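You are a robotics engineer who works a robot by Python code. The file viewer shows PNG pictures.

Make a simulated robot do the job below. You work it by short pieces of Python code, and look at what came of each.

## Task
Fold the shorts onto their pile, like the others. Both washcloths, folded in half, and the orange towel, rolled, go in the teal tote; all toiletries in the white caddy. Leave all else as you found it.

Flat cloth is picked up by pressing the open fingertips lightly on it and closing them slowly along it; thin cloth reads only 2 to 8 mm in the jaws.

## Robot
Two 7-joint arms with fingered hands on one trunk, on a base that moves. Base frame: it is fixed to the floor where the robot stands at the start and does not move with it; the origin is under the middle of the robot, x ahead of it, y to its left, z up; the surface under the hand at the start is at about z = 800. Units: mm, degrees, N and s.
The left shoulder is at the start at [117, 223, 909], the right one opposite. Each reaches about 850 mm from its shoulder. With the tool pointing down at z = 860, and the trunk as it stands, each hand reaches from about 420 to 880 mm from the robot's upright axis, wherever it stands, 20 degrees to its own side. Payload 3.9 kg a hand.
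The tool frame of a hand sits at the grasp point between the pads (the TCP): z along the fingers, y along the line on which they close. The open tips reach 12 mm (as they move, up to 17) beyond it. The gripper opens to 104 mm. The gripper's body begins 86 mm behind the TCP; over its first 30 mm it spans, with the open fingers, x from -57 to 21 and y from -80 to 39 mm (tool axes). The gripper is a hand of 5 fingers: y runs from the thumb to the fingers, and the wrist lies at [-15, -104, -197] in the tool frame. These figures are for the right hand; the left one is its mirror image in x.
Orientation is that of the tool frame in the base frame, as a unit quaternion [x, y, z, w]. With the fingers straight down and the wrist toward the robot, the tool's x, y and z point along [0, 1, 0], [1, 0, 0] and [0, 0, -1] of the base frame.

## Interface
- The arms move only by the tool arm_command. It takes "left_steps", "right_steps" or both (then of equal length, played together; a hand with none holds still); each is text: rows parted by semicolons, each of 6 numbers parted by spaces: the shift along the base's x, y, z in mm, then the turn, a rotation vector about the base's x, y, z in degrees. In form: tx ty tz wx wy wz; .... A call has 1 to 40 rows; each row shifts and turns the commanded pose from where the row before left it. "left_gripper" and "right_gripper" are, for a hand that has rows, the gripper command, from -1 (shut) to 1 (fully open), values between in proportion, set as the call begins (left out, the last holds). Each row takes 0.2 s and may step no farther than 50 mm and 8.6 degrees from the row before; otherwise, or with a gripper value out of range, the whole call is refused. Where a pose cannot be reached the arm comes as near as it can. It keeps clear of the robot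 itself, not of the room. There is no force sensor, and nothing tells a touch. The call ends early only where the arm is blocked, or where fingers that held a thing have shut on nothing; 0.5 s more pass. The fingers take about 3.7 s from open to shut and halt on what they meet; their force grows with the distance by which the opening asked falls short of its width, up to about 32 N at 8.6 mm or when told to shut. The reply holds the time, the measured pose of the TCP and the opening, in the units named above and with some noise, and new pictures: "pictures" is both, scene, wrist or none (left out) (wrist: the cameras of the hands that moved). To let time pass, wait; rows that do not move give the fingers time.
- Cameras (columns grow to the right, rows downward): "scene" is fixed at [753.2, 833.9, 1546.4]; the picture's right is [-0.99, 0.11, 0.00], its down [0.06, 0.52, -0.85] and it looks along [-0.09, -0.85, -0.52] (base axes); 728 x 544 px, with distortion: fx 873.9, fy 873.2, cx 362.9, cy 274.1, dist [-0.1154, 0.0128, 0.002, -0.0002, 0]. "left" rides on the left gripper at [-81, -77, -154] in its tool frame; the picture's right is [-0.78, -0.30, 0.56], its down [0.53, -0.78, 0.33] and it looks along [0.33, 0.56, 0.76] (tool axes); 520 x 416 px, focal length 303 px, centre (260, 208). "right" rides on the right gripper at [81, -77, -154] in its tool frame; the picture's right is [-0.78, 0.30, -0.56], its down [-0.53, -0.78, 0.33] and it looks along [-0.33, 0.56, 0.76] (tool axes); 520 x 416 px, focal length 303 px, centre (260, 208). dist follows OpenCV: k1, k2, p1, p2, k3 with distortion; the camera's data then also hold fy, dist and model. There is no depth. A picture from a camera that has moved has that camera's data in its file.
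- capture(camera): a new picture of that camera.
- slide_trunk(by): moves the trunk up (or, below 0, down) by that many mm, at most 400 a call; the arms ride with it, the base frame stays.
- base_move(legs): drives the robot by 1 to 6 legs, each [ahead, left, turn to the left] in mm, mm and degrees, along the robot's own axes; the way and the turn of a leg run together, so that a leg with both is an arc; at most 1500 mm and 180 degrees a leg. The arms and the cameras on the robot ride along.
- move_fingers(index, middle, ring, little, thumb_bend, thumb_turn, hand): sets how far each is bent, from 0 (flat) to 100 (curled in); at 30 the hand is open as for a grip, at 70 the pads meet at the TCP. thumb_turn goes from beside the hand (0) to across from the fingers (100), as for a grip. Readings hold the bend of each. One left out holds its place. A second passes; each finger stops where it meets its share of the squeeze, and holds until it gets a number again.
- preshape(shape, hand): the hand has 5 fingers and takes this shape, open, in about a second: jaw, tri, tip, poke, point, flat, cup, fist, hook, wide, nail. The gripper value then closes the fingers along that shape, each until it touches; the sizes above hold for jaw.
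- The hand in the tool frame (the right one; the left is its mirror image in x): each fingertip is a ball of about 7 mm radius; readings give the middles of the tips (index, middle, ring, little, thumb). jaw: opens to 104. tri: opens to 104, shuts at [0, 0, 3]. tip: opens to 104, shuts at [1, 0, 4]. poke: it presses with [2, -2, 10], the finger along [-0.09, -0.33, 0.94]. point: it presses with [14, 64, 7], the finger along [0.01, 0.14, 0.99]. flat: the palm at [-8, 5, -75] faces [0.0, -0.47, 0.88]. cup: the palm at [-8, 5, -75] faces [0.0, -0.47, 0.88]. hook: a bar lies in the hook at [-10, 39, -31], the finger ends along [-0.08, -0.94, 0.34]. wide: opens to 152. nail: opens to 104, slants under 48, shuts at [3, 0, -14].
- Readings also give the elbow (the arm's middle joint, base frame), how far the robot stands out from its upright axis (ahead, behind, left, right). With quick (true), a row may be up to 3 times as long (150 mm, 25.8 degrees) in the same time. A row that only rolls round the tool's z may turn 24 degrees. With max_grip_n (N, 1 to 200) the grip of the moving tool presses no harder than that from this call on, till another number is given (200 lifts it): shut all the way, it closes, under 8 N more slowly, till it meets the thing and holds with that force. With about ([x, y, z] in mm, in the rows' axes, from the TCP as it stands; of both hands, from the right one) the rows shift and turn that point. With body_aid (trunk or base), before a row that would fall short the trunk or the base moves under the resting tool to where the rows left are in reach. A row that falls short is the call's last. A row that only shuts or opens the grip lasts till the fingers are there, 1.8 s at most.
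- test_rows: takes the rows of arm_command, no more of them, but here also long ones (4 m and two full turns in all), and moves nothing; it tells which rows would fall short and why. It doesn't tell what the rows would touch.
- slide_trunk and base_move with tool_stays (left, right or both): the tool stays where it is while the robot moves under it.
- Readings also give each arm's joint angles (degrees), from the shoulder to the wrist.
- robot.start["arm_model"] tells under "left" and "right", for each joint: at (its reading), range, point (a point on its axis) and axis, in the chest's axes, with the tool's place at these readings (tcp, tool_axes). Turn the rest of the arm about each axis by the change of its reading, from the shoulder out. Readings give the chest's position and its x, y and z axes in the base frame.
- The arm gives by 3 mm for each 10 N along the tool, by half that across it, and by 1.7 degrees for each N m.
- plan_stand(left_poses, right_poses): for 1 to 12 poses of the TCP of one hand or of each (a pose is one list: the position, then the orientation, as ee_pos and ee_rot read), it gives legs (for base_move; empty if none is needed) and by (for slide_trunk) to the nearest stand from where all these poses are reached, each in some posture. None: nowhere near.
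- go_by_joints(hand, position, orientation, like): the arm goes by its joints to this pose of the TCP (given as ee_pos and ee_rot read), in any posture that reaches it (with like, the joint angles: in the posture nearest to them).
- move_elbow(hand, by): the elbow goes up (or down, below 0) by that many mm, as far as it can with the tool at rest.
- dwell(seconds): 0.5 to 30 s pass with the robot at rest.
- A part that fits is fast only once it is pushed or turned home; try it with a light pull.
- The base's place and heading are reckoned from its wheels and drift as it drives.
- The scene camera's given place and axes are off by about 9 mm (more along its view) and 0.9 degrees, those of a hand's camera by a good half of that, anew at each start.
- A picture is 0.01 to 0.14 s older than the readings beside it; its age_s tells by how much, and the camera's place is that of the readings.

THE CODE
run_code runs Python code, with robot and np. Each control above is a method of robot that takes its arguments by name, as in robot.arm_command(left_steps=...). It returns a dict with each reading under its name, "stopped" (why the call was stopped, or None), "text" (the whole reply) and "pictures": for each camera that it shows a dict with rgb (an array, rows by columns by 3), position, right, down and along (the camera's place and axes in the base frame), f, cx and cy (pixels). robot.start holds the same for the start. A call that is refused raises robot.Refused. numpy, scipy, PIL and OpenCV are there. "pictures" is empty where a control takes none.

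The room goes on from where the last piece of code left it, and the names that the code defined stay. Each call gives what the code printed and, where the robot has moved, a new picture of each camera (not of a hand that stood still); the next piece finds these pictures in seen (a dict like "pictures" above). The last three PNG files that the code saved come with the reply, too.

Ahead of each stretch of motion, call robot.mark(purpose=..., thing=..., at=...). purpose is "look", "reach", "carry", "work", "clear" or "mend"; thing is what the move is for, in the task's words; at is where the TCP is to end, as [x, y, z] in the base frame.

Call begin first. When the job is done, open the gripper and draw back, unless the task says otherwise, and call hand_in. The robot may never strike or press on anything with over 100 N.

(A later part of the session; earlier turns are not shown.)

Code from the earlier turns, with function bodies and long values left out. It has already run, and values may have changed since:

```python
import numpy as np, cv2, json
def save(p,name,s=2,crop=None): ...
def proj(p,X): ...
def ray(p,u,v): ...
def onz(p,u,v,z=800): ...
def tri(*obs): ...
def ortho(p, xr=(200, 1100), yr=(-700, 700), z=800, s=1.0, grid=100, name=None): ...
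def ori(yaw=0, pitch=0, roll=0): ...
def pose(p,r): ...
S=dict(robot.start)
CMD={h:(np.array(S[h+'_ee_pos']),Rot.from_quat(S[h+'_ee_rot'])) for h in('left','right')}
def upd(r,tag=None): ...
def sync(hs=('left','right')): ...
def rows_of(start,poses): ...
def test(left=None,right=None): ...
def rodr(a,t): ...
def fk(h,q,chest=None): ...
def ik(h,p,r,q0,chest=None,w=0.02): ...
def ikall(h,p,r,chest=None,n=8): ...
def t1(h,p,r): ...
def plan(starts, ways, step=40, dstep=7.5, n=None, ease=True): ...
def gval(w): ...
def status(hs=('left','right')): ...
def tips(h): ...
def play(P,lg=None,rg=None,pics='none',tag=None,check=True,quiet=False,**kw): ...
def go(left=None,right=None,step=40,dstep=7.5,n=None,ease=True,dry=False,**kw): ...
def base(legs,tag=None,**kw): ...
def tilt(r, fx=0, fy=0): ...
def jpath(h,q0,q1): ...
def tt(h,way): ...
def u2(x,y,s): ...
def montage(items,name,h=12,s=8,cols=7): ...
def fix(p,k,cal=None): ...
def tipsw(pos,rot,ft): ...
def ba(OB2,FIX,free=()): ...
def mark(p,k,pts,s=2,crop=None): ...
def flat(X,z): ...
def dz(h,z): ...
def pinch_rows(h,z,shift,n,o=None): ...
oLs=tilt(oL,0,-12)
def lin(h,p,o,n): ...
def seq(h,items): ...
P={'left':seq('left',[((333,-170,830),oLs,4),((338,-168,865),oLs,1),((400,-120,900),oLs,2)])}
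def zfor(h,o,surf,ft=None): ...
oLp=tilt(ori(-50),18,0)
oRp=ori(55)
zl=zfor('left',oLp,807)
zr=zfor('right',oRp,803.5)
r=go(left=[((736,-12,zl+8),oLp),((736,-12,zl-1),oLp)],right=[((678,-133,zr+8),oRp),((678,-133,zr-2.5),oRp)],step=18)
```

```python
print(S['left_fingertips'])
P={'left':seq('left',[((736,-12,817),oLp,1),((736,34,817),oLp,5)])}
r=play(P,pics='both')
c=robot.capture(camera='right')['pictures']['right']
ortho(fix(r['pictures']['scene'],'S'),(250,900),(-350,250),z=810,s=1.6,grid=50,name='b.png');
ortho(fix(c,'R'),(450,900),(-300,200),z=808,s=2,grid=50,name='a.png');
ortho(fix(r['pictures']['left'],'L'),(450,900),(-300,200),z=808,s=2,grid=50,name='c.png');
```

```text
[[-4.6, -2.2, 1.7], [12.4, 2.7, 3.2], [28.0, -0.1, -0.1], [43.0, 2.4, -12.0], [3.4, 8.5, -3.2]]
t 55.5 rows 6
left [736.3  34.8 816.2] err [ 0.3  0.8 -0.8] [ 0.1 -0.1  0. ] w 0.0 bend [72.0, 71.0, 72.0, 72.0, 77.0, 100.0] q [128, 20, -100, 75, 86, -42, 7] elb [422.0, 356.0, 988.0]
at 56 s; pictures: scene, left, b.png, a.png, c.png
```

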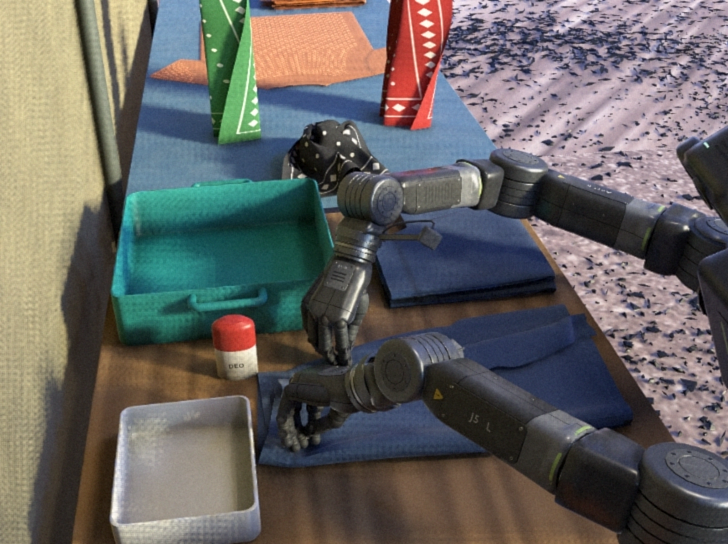

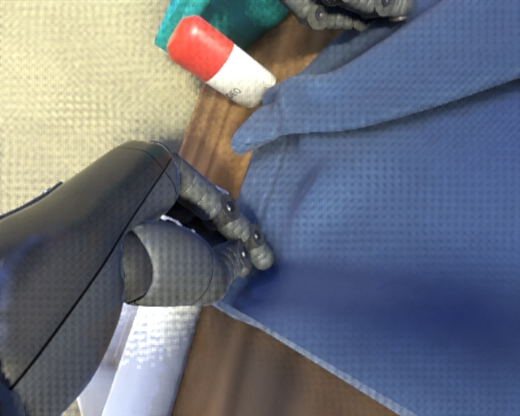

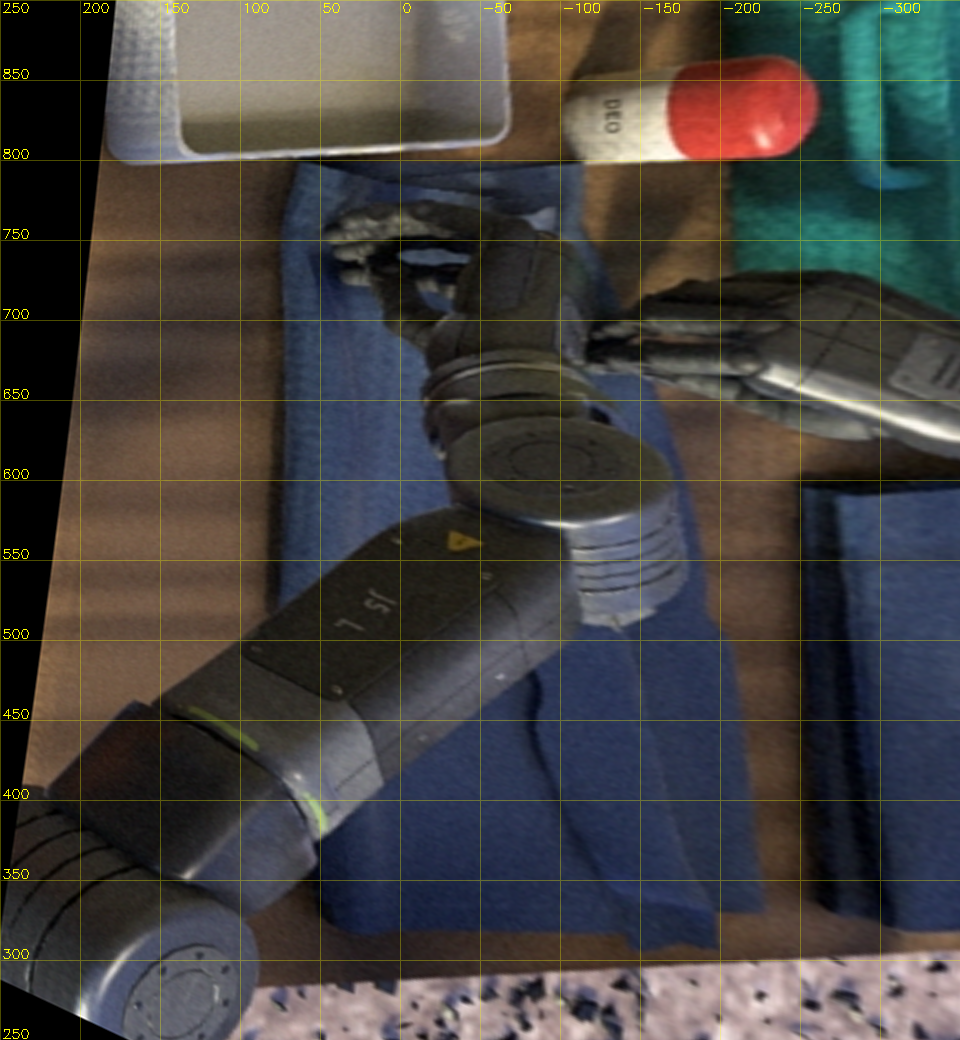

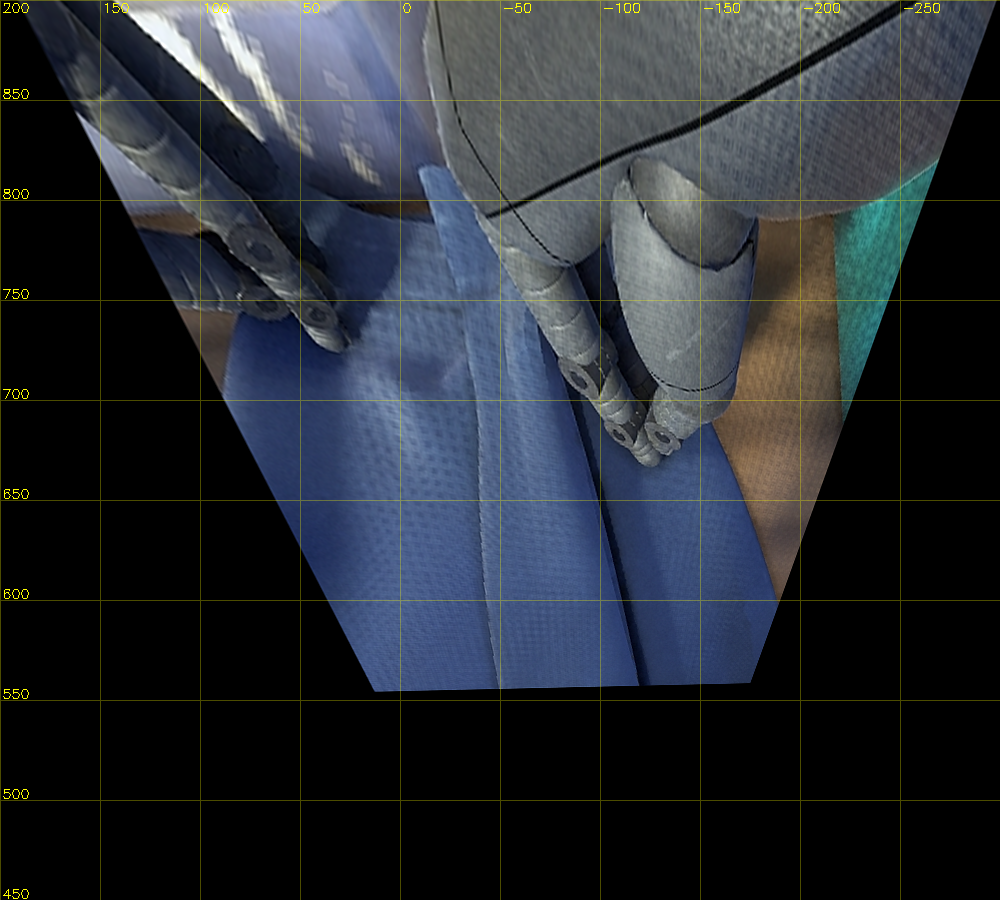

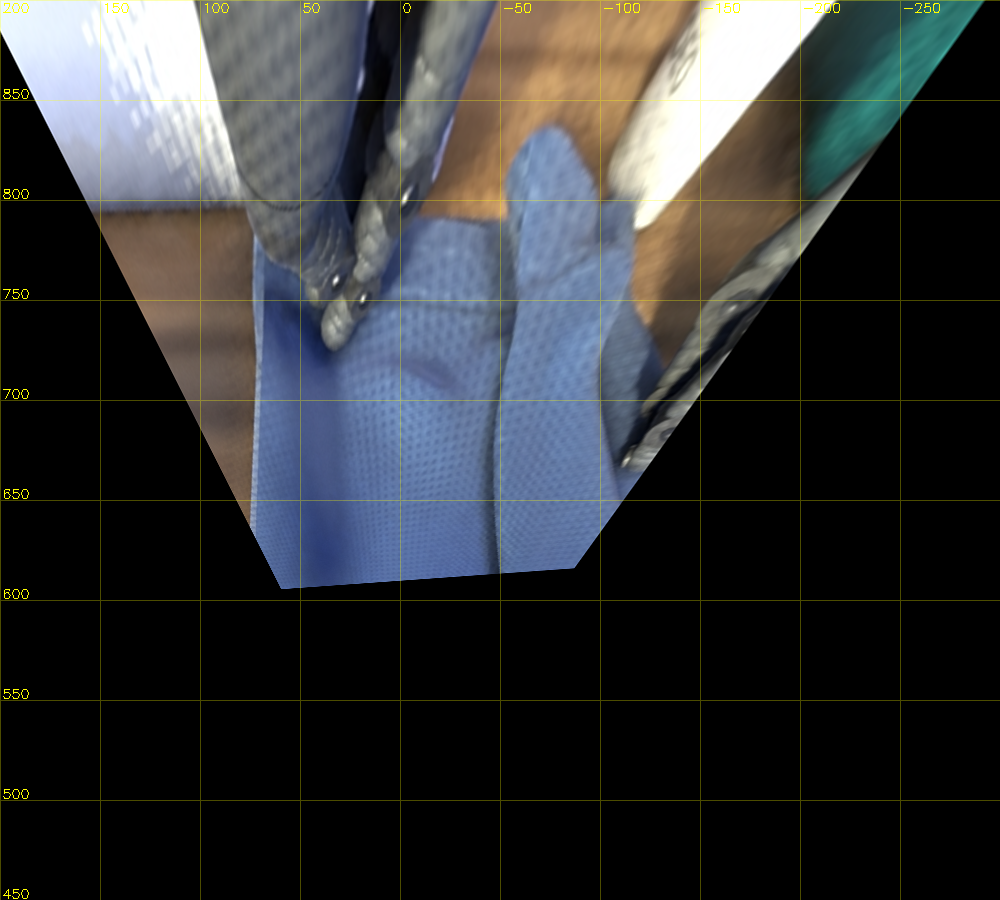

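```python
oF=ori(-62)
robot.mark(purpose='mend',thing='shorts',at=[665,80,800])
r=go(left=[((730,38,845),oLp),((668,85,850),oF)],right=[((672,-138,870),oRp),((570,-250,925),ori(45))],lg=30,rg=46)
r=upd(robot.preshape(shape='flat',hand='left'));print(S['left_fingertips'],S['left_bend']);status(['left']);print(tips('left').round(1))
```

```text
t 57.7 rows 7
left [668.8  86.1 849.1] err [ 0.8  1.1 -0.9] [-0.1 -0.3  0.1] w 31.2 bend [59.0, 59.0, 58.0, 58.0, 58.0, 100.0] q [128, 26, -90, 72, 111, -64, -17] elb [409.0, 389.0, 989.0]
right [ 569.6 -249.1  925.6] err [-0.4  0.9  0.6] [-0.2  0.2 -0. ] w 44.0 bend [52.0, 52.0, 52.0, 52.0, 53.0, 100.0] q [135, 63, -80, 93, 109, -83, -9] elb [275.0, -464.0, 976.0]
[[-11.3, 91.5, -18.5], [10.6, 102.7, -16.2], [31.5, 92.3, -18.4], [54.2, 72.8, -31.9], [-46.6, 53.8, -46.7]] [5.0, 3.0, 5.0, 7.0, 33.0, 7.0]
left [668.   85.5 849.9] err [-0.   0.5 -0.1] [-0.  -0.4  0.1] w 96.0 bend [5.0, 3.0, 5.0, 7.0, 33.0, 7.0] q [128, 26, -90, 72, 111, -64, -17] elb [409.0, 388.0, 990.0]
[[701.1  -0.5 868.7]
 [725.7  -0.1 866.5]
 [739.2  19.  868.8]
 [749.9  46.9 882.3]
 [652.   16.1 896.5]]
at 59 s; pictures: scene, right, left
```

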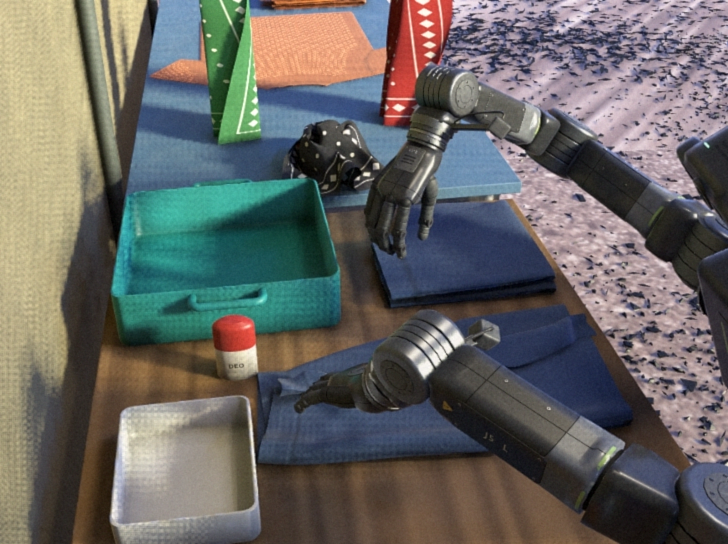

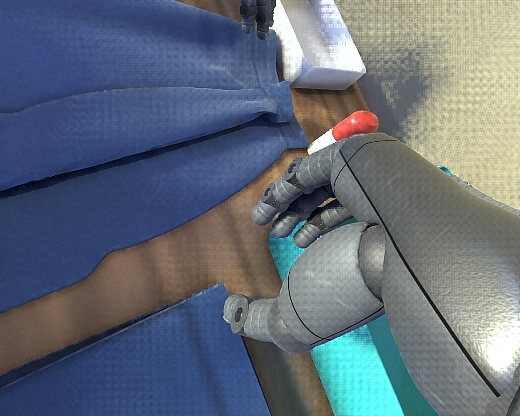

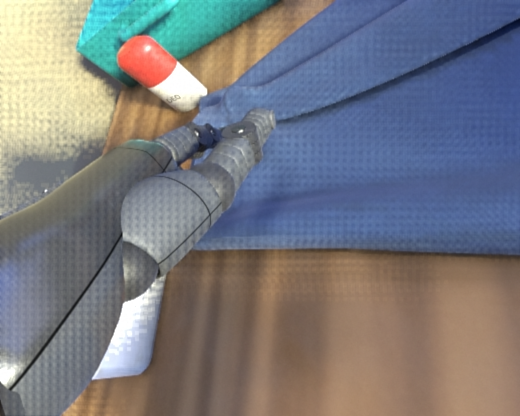

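```python
def views(xr,yr,z=808,s=2,grid=50,src=None,ks=('scene','left','right')):
    for k,n in zip(ks,'abc'):
        p=(src or seen).get(k) or robot.capture(camera=k)['pictures'][k]
        q=fix(p,k);print(k,q['position'].round());ortho(q,xr,yr,z=z,s=s,grid=grid,name=n+'.png')
views((300,850),(-280,130))
```

```text
scene [ 750.  841. 1555.]
left [ 554.  118. 1001.]
right [ 461. -249. 1076.]
at 59 s; pictures: a.png, b.png, c.png
```

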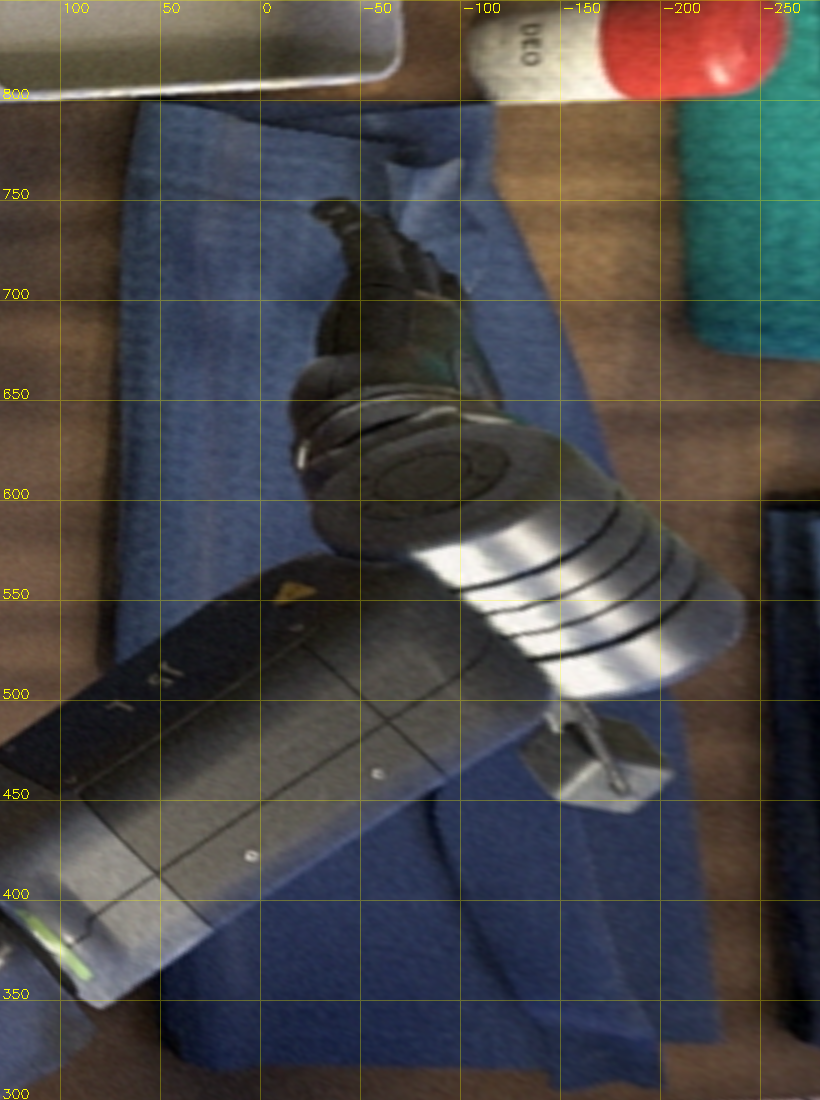

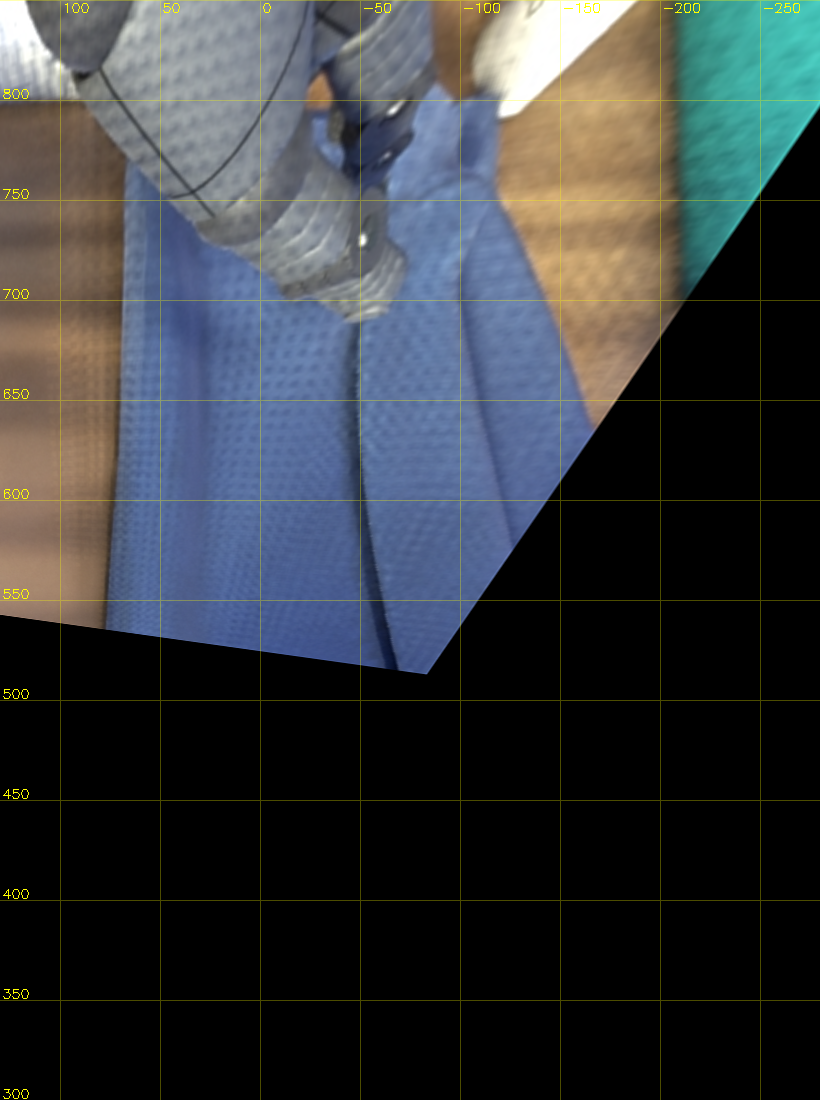

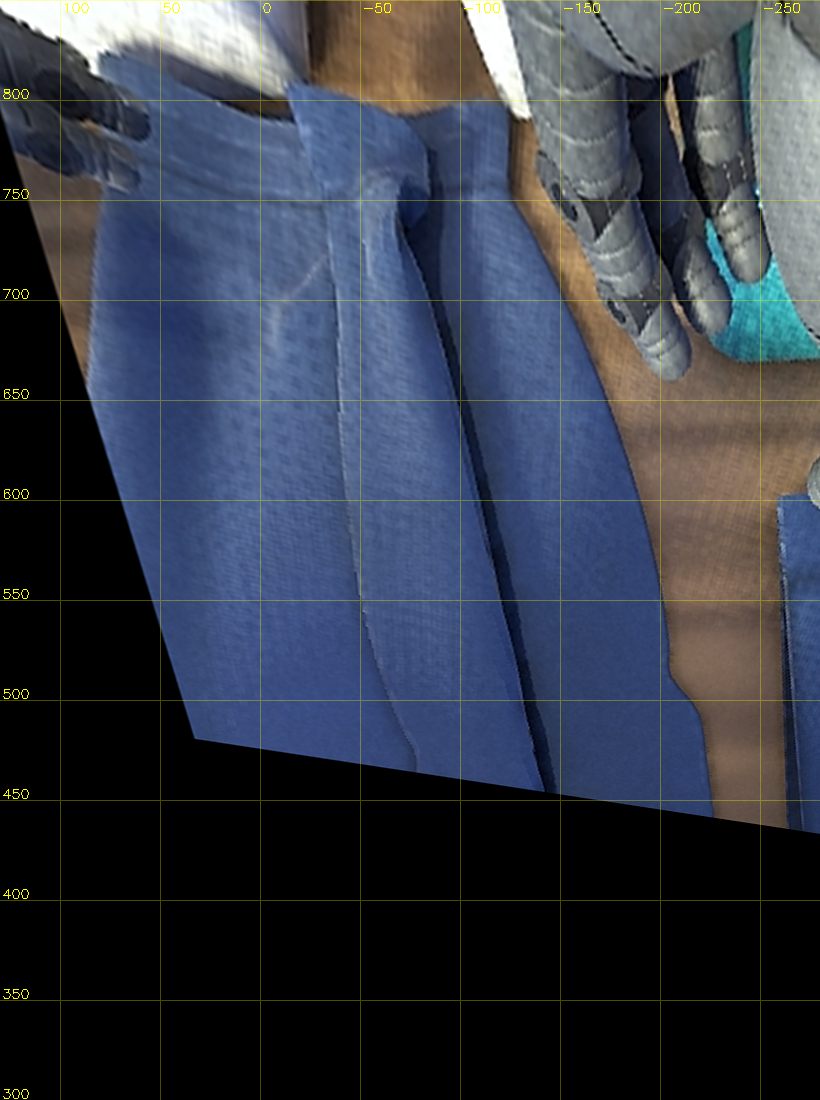

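```python
offF=oF.apply(S['left_fingertips'][1])
def mt(x,y,z,o=None):
    o=o or oF; return np.array([x,y,z],float)-o.apply([10.6,102.7,-16.2])
P={'left':seq('left',[(mt(740,-16,835),oF,1),(mt(740,-20,816.5),oF,2),(mt(740,-55,816.5),oF,3),(mt(740,-90,828),oF,3),(mt(738,-138,828),oF,3)])}
r=play(P,pics='both')
seen2=dict(r['pictures']);views((300,850),(-280,130),src=seen2)
```

```text
t 62.4 rows 12
left [679.9 -51.9 812.3] err [-0.5  0.4  0.5] [-0.1 -0.1  0.1] w 0.0 bend [0.0, 0.0, 0.0, 0.0, 70.0, 0.0] q [125, 5, -93, 57, 109, -59, -12] elb [437.0, 273.0, 980.0]
scene [ 750.  841. 1555.]
left [567. -20. 963.]
right [ 461. -249. 1077.]
at 62 s; pictures: scene, left, a.png, b.png, c.png
```

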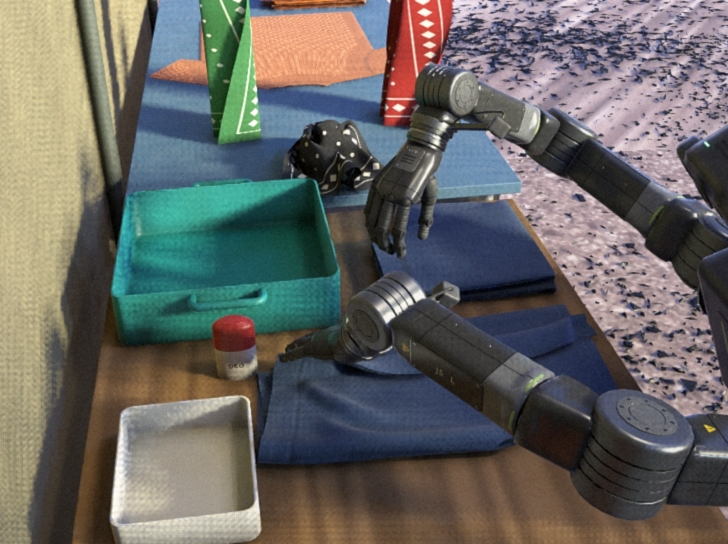

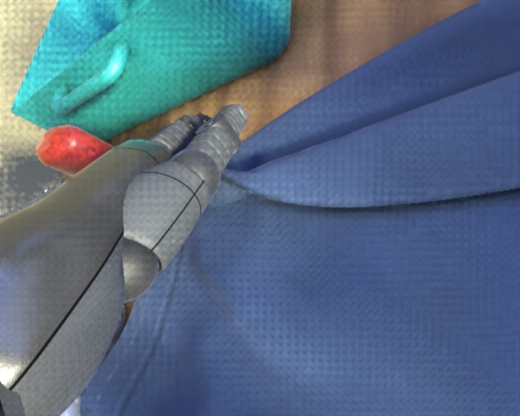

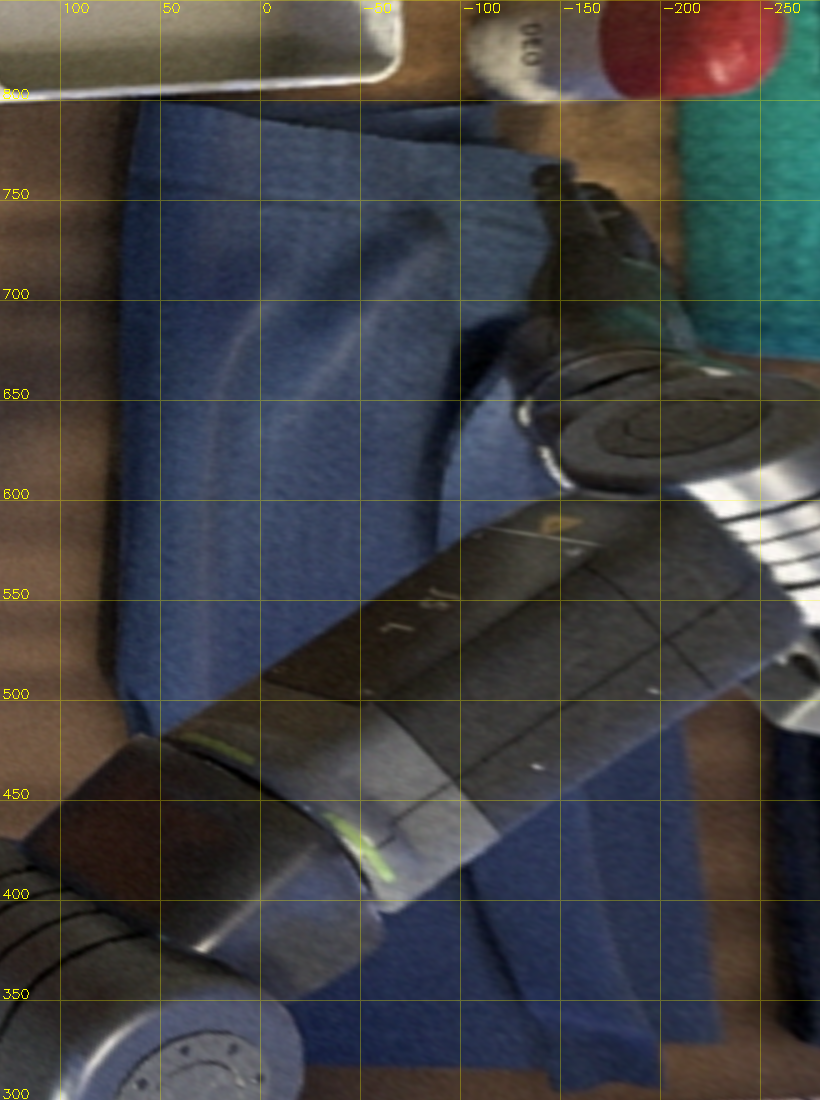

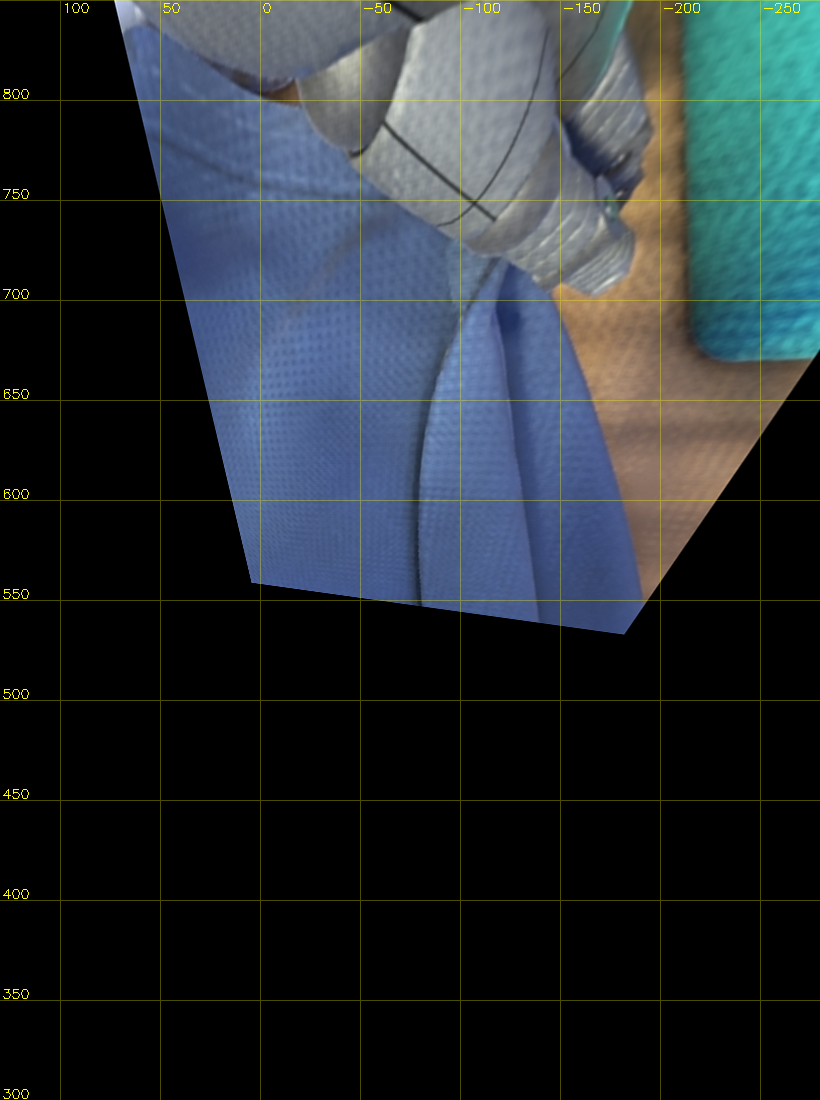

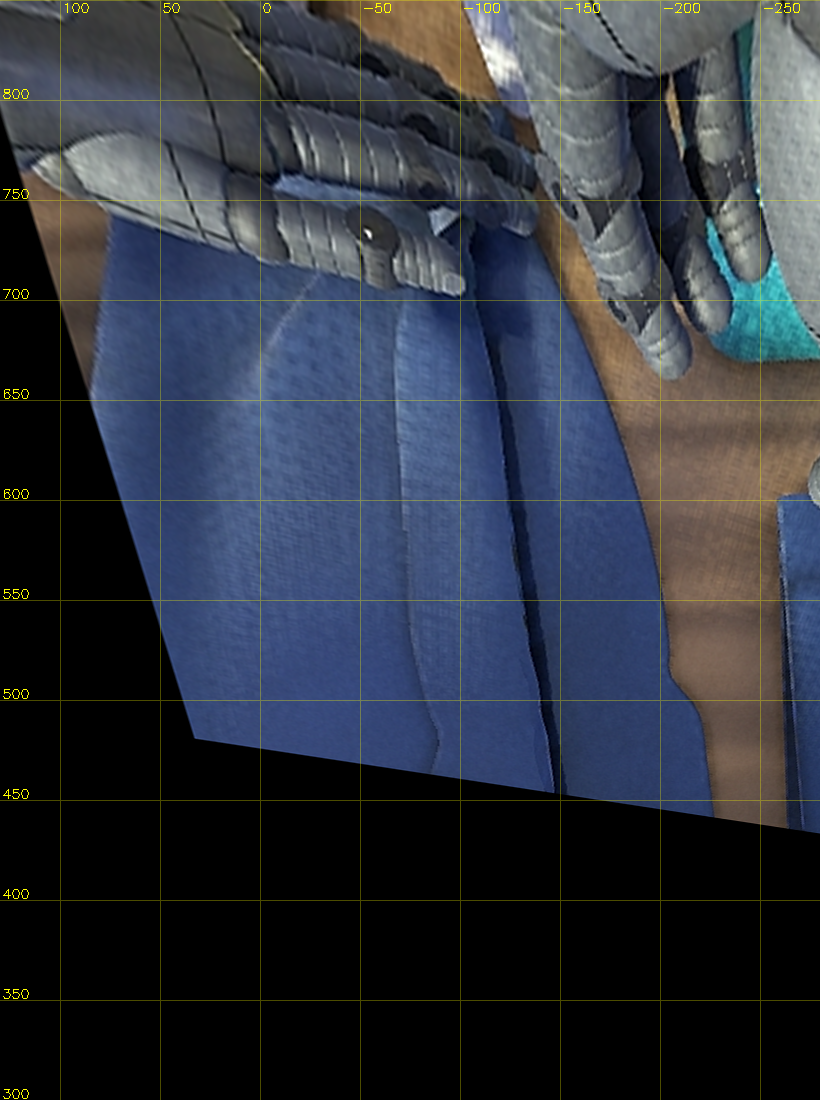

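```python
print(S['left_fingertips'])
ftF=np.array(S['left_fingertips'][1])
def mt(x,y,z,o=None):
    o=o or oF; return np.array([x,y,z],float)-o.apply(ftF)
oF2=ori(-88)
way=plan(CMD,{'left':[(mt(730,-100,850),oF),(mt(650,-52,838,oF2),oF2),(mt(640,-56,816.5,oF2),oF2)]},step=30,dstep=8)['left']
st=CMD['left'];CMD['left']=way[-1]
way+=seq('left',[(mt(634,-92,816.5,oF2),oF2,3),(mt(618,-130,829,oF2),oF2,3),(mt(596,-195,827,oF2),oF2,4)]);CMD['left']=st
r=play({'left':way},pics='both')
views((300,850),(-280,130),src=dict(r['pictures']))
```

```text
[[-12.7, 96.4, -24.6], [11.2, 106.3, -19.6], [33.4, 96.8, -23.4], [54.8, 76.1, -35.8], [-40.2, 57.0, -47.5]]
t 66.1 rows 17
left [580.8 -88.5 807.7] err [-0.3  0.7  0.3] [0.1 0.1 0.3] w 0.0 bend [0.0, 0.0, 0.0, 0.0, 70.0, 0.0] q [122, 6, -87, 70, 114, -63, -26] elb [439.0, 279.0, 968.0]
scene [ 750.  841. 1555.]
left [493. -11. 959.]
right [ 462. -249. 1077.]
at 66 s; pictures: scene, left, a.png, b.png, c.png
```

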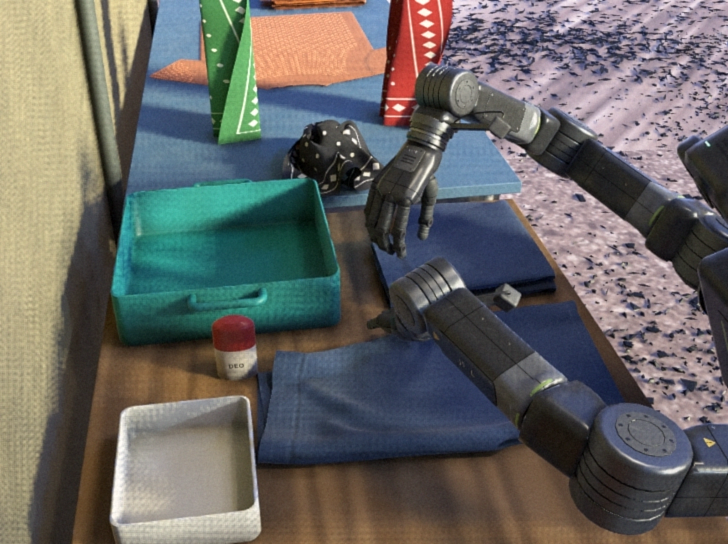

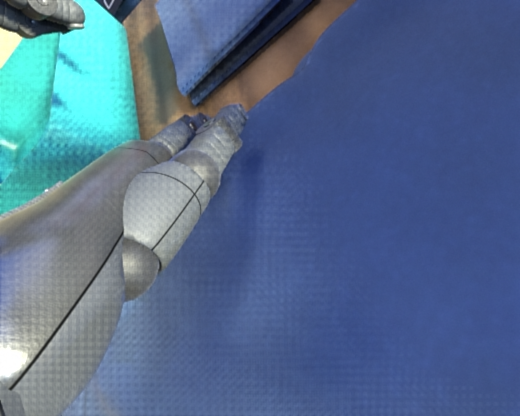

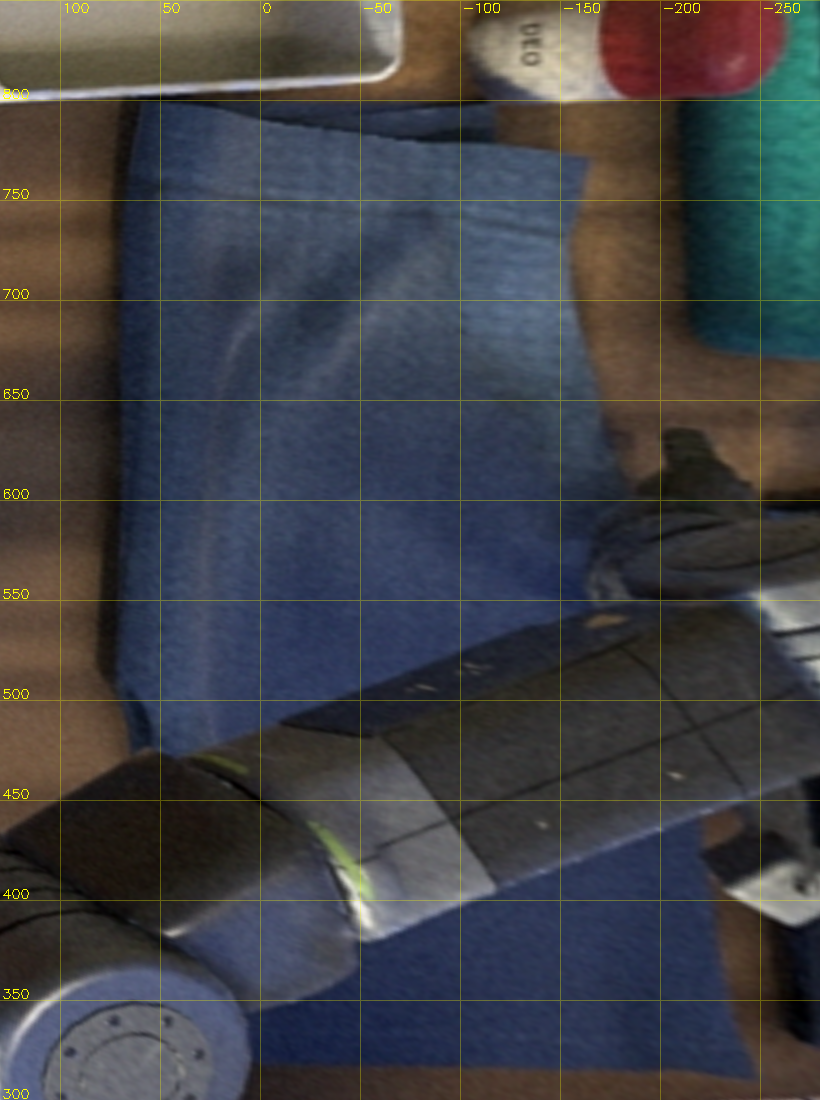

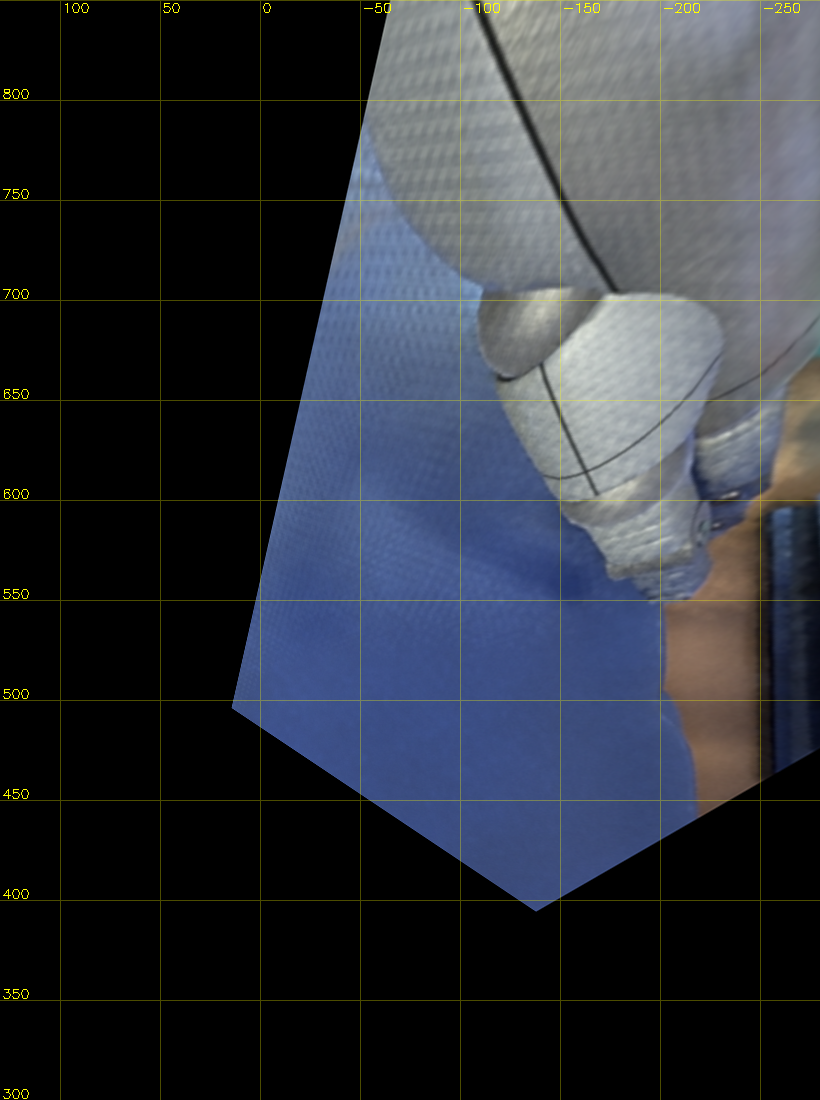

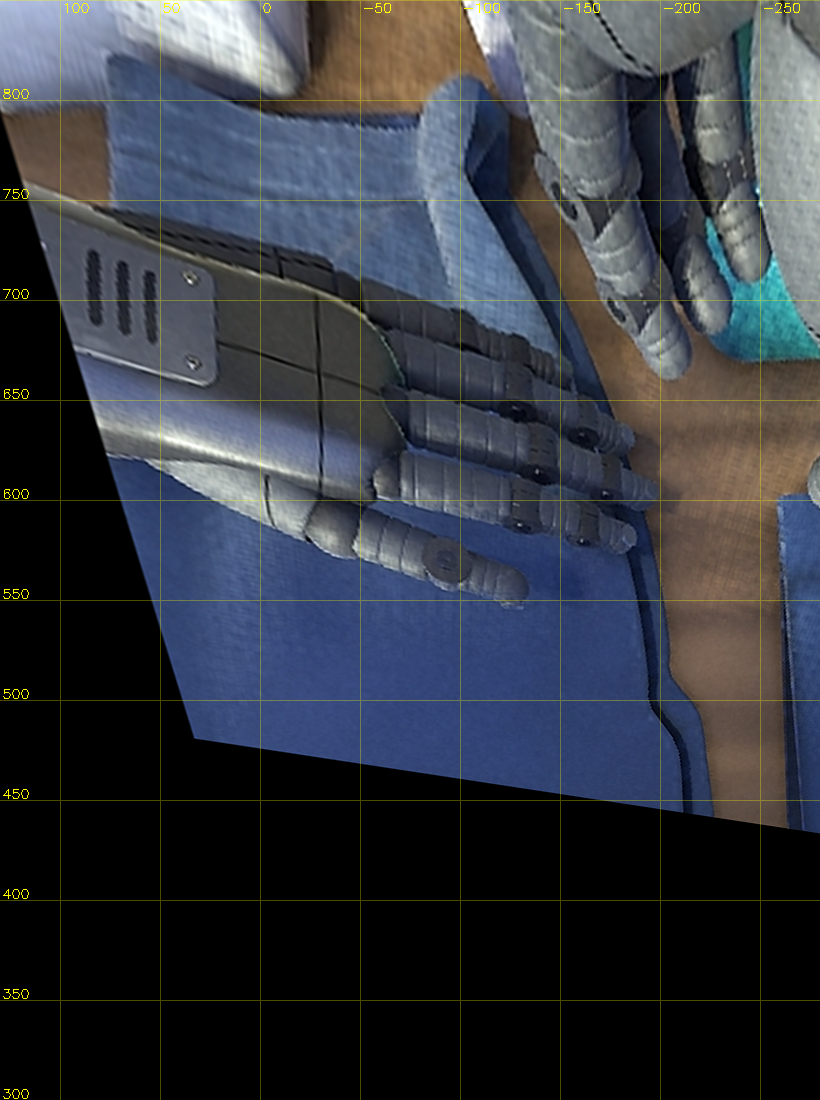

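```python
robot.mark(purpose='reach',thing='shorts',at=[518,55,820])
r=go(left=[((600,-60,880),ori(-75)),((705,150,925),ori(0))],right=[((620,-200,925),ori(30)),((705,-95,925),ori(0))],lg=60,rg=60,dstep=8.3)
print(S['left_shape'])
r=base([[-200,-98,0]],tag='b3')
src={k:robot.capture(camera=k)['pictures'][k] for k in('scene','left','right')};B3=src
views((250,850),(-650,150),z=808,s=1.6,src=src)
```

```text
t 70.2 rows 13
left [704.6 150.8 925.5] err [-0.4  0.8  0.5] [0.3 0.2 0. ] w 0.0 bend [0.0, 0.0, 0.0, 0.0, 70.0, 0.0] q [149, 21, -111, 71, 97, -70, 49] elb [372.0, 366.0, 1087.0]
right [704.8 -94.  926.6] err [-0.2  1.   1.6] [0.1 0.1 0.2] w 59.2 bend [47.0, 47.0, 47.0, 47.0, 47.0, 100.0] q [139, 27, -92, 74, 82, -80, 47] elb [391.0, -314.0, 1038.0]
flat
base None [-190.6, -62.0, 0.3] 72.5
left [512.   54.9 924.4] err [0. 0. 0.] [0. 0. 0.] w 0.0 bend [0.0, 0.0, 0.0, 0.0, 70.0, 0.0] q [149, 21, -111, 72, 96, -69, 49] elb [178.0, 270.0, 1086.0]
right [ 512.3 -190.2  925.8] err [0. 0. 0.] [0. 0. 0.] w 59.2 bend [47.0, 47.0, 47.0, 47.0, 47.0, 100.0] q [139, 27, -92, 73, 82, -80, 47] elb [199.0, -411.0, 1038.0]
scene [ 750.  841. 1555.]
left [ 431.  -30. 1076.]
right [ 435. -114. 1076.]
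at 73 s; pictures: scene, right, left, a.png, b.png, c.png
```

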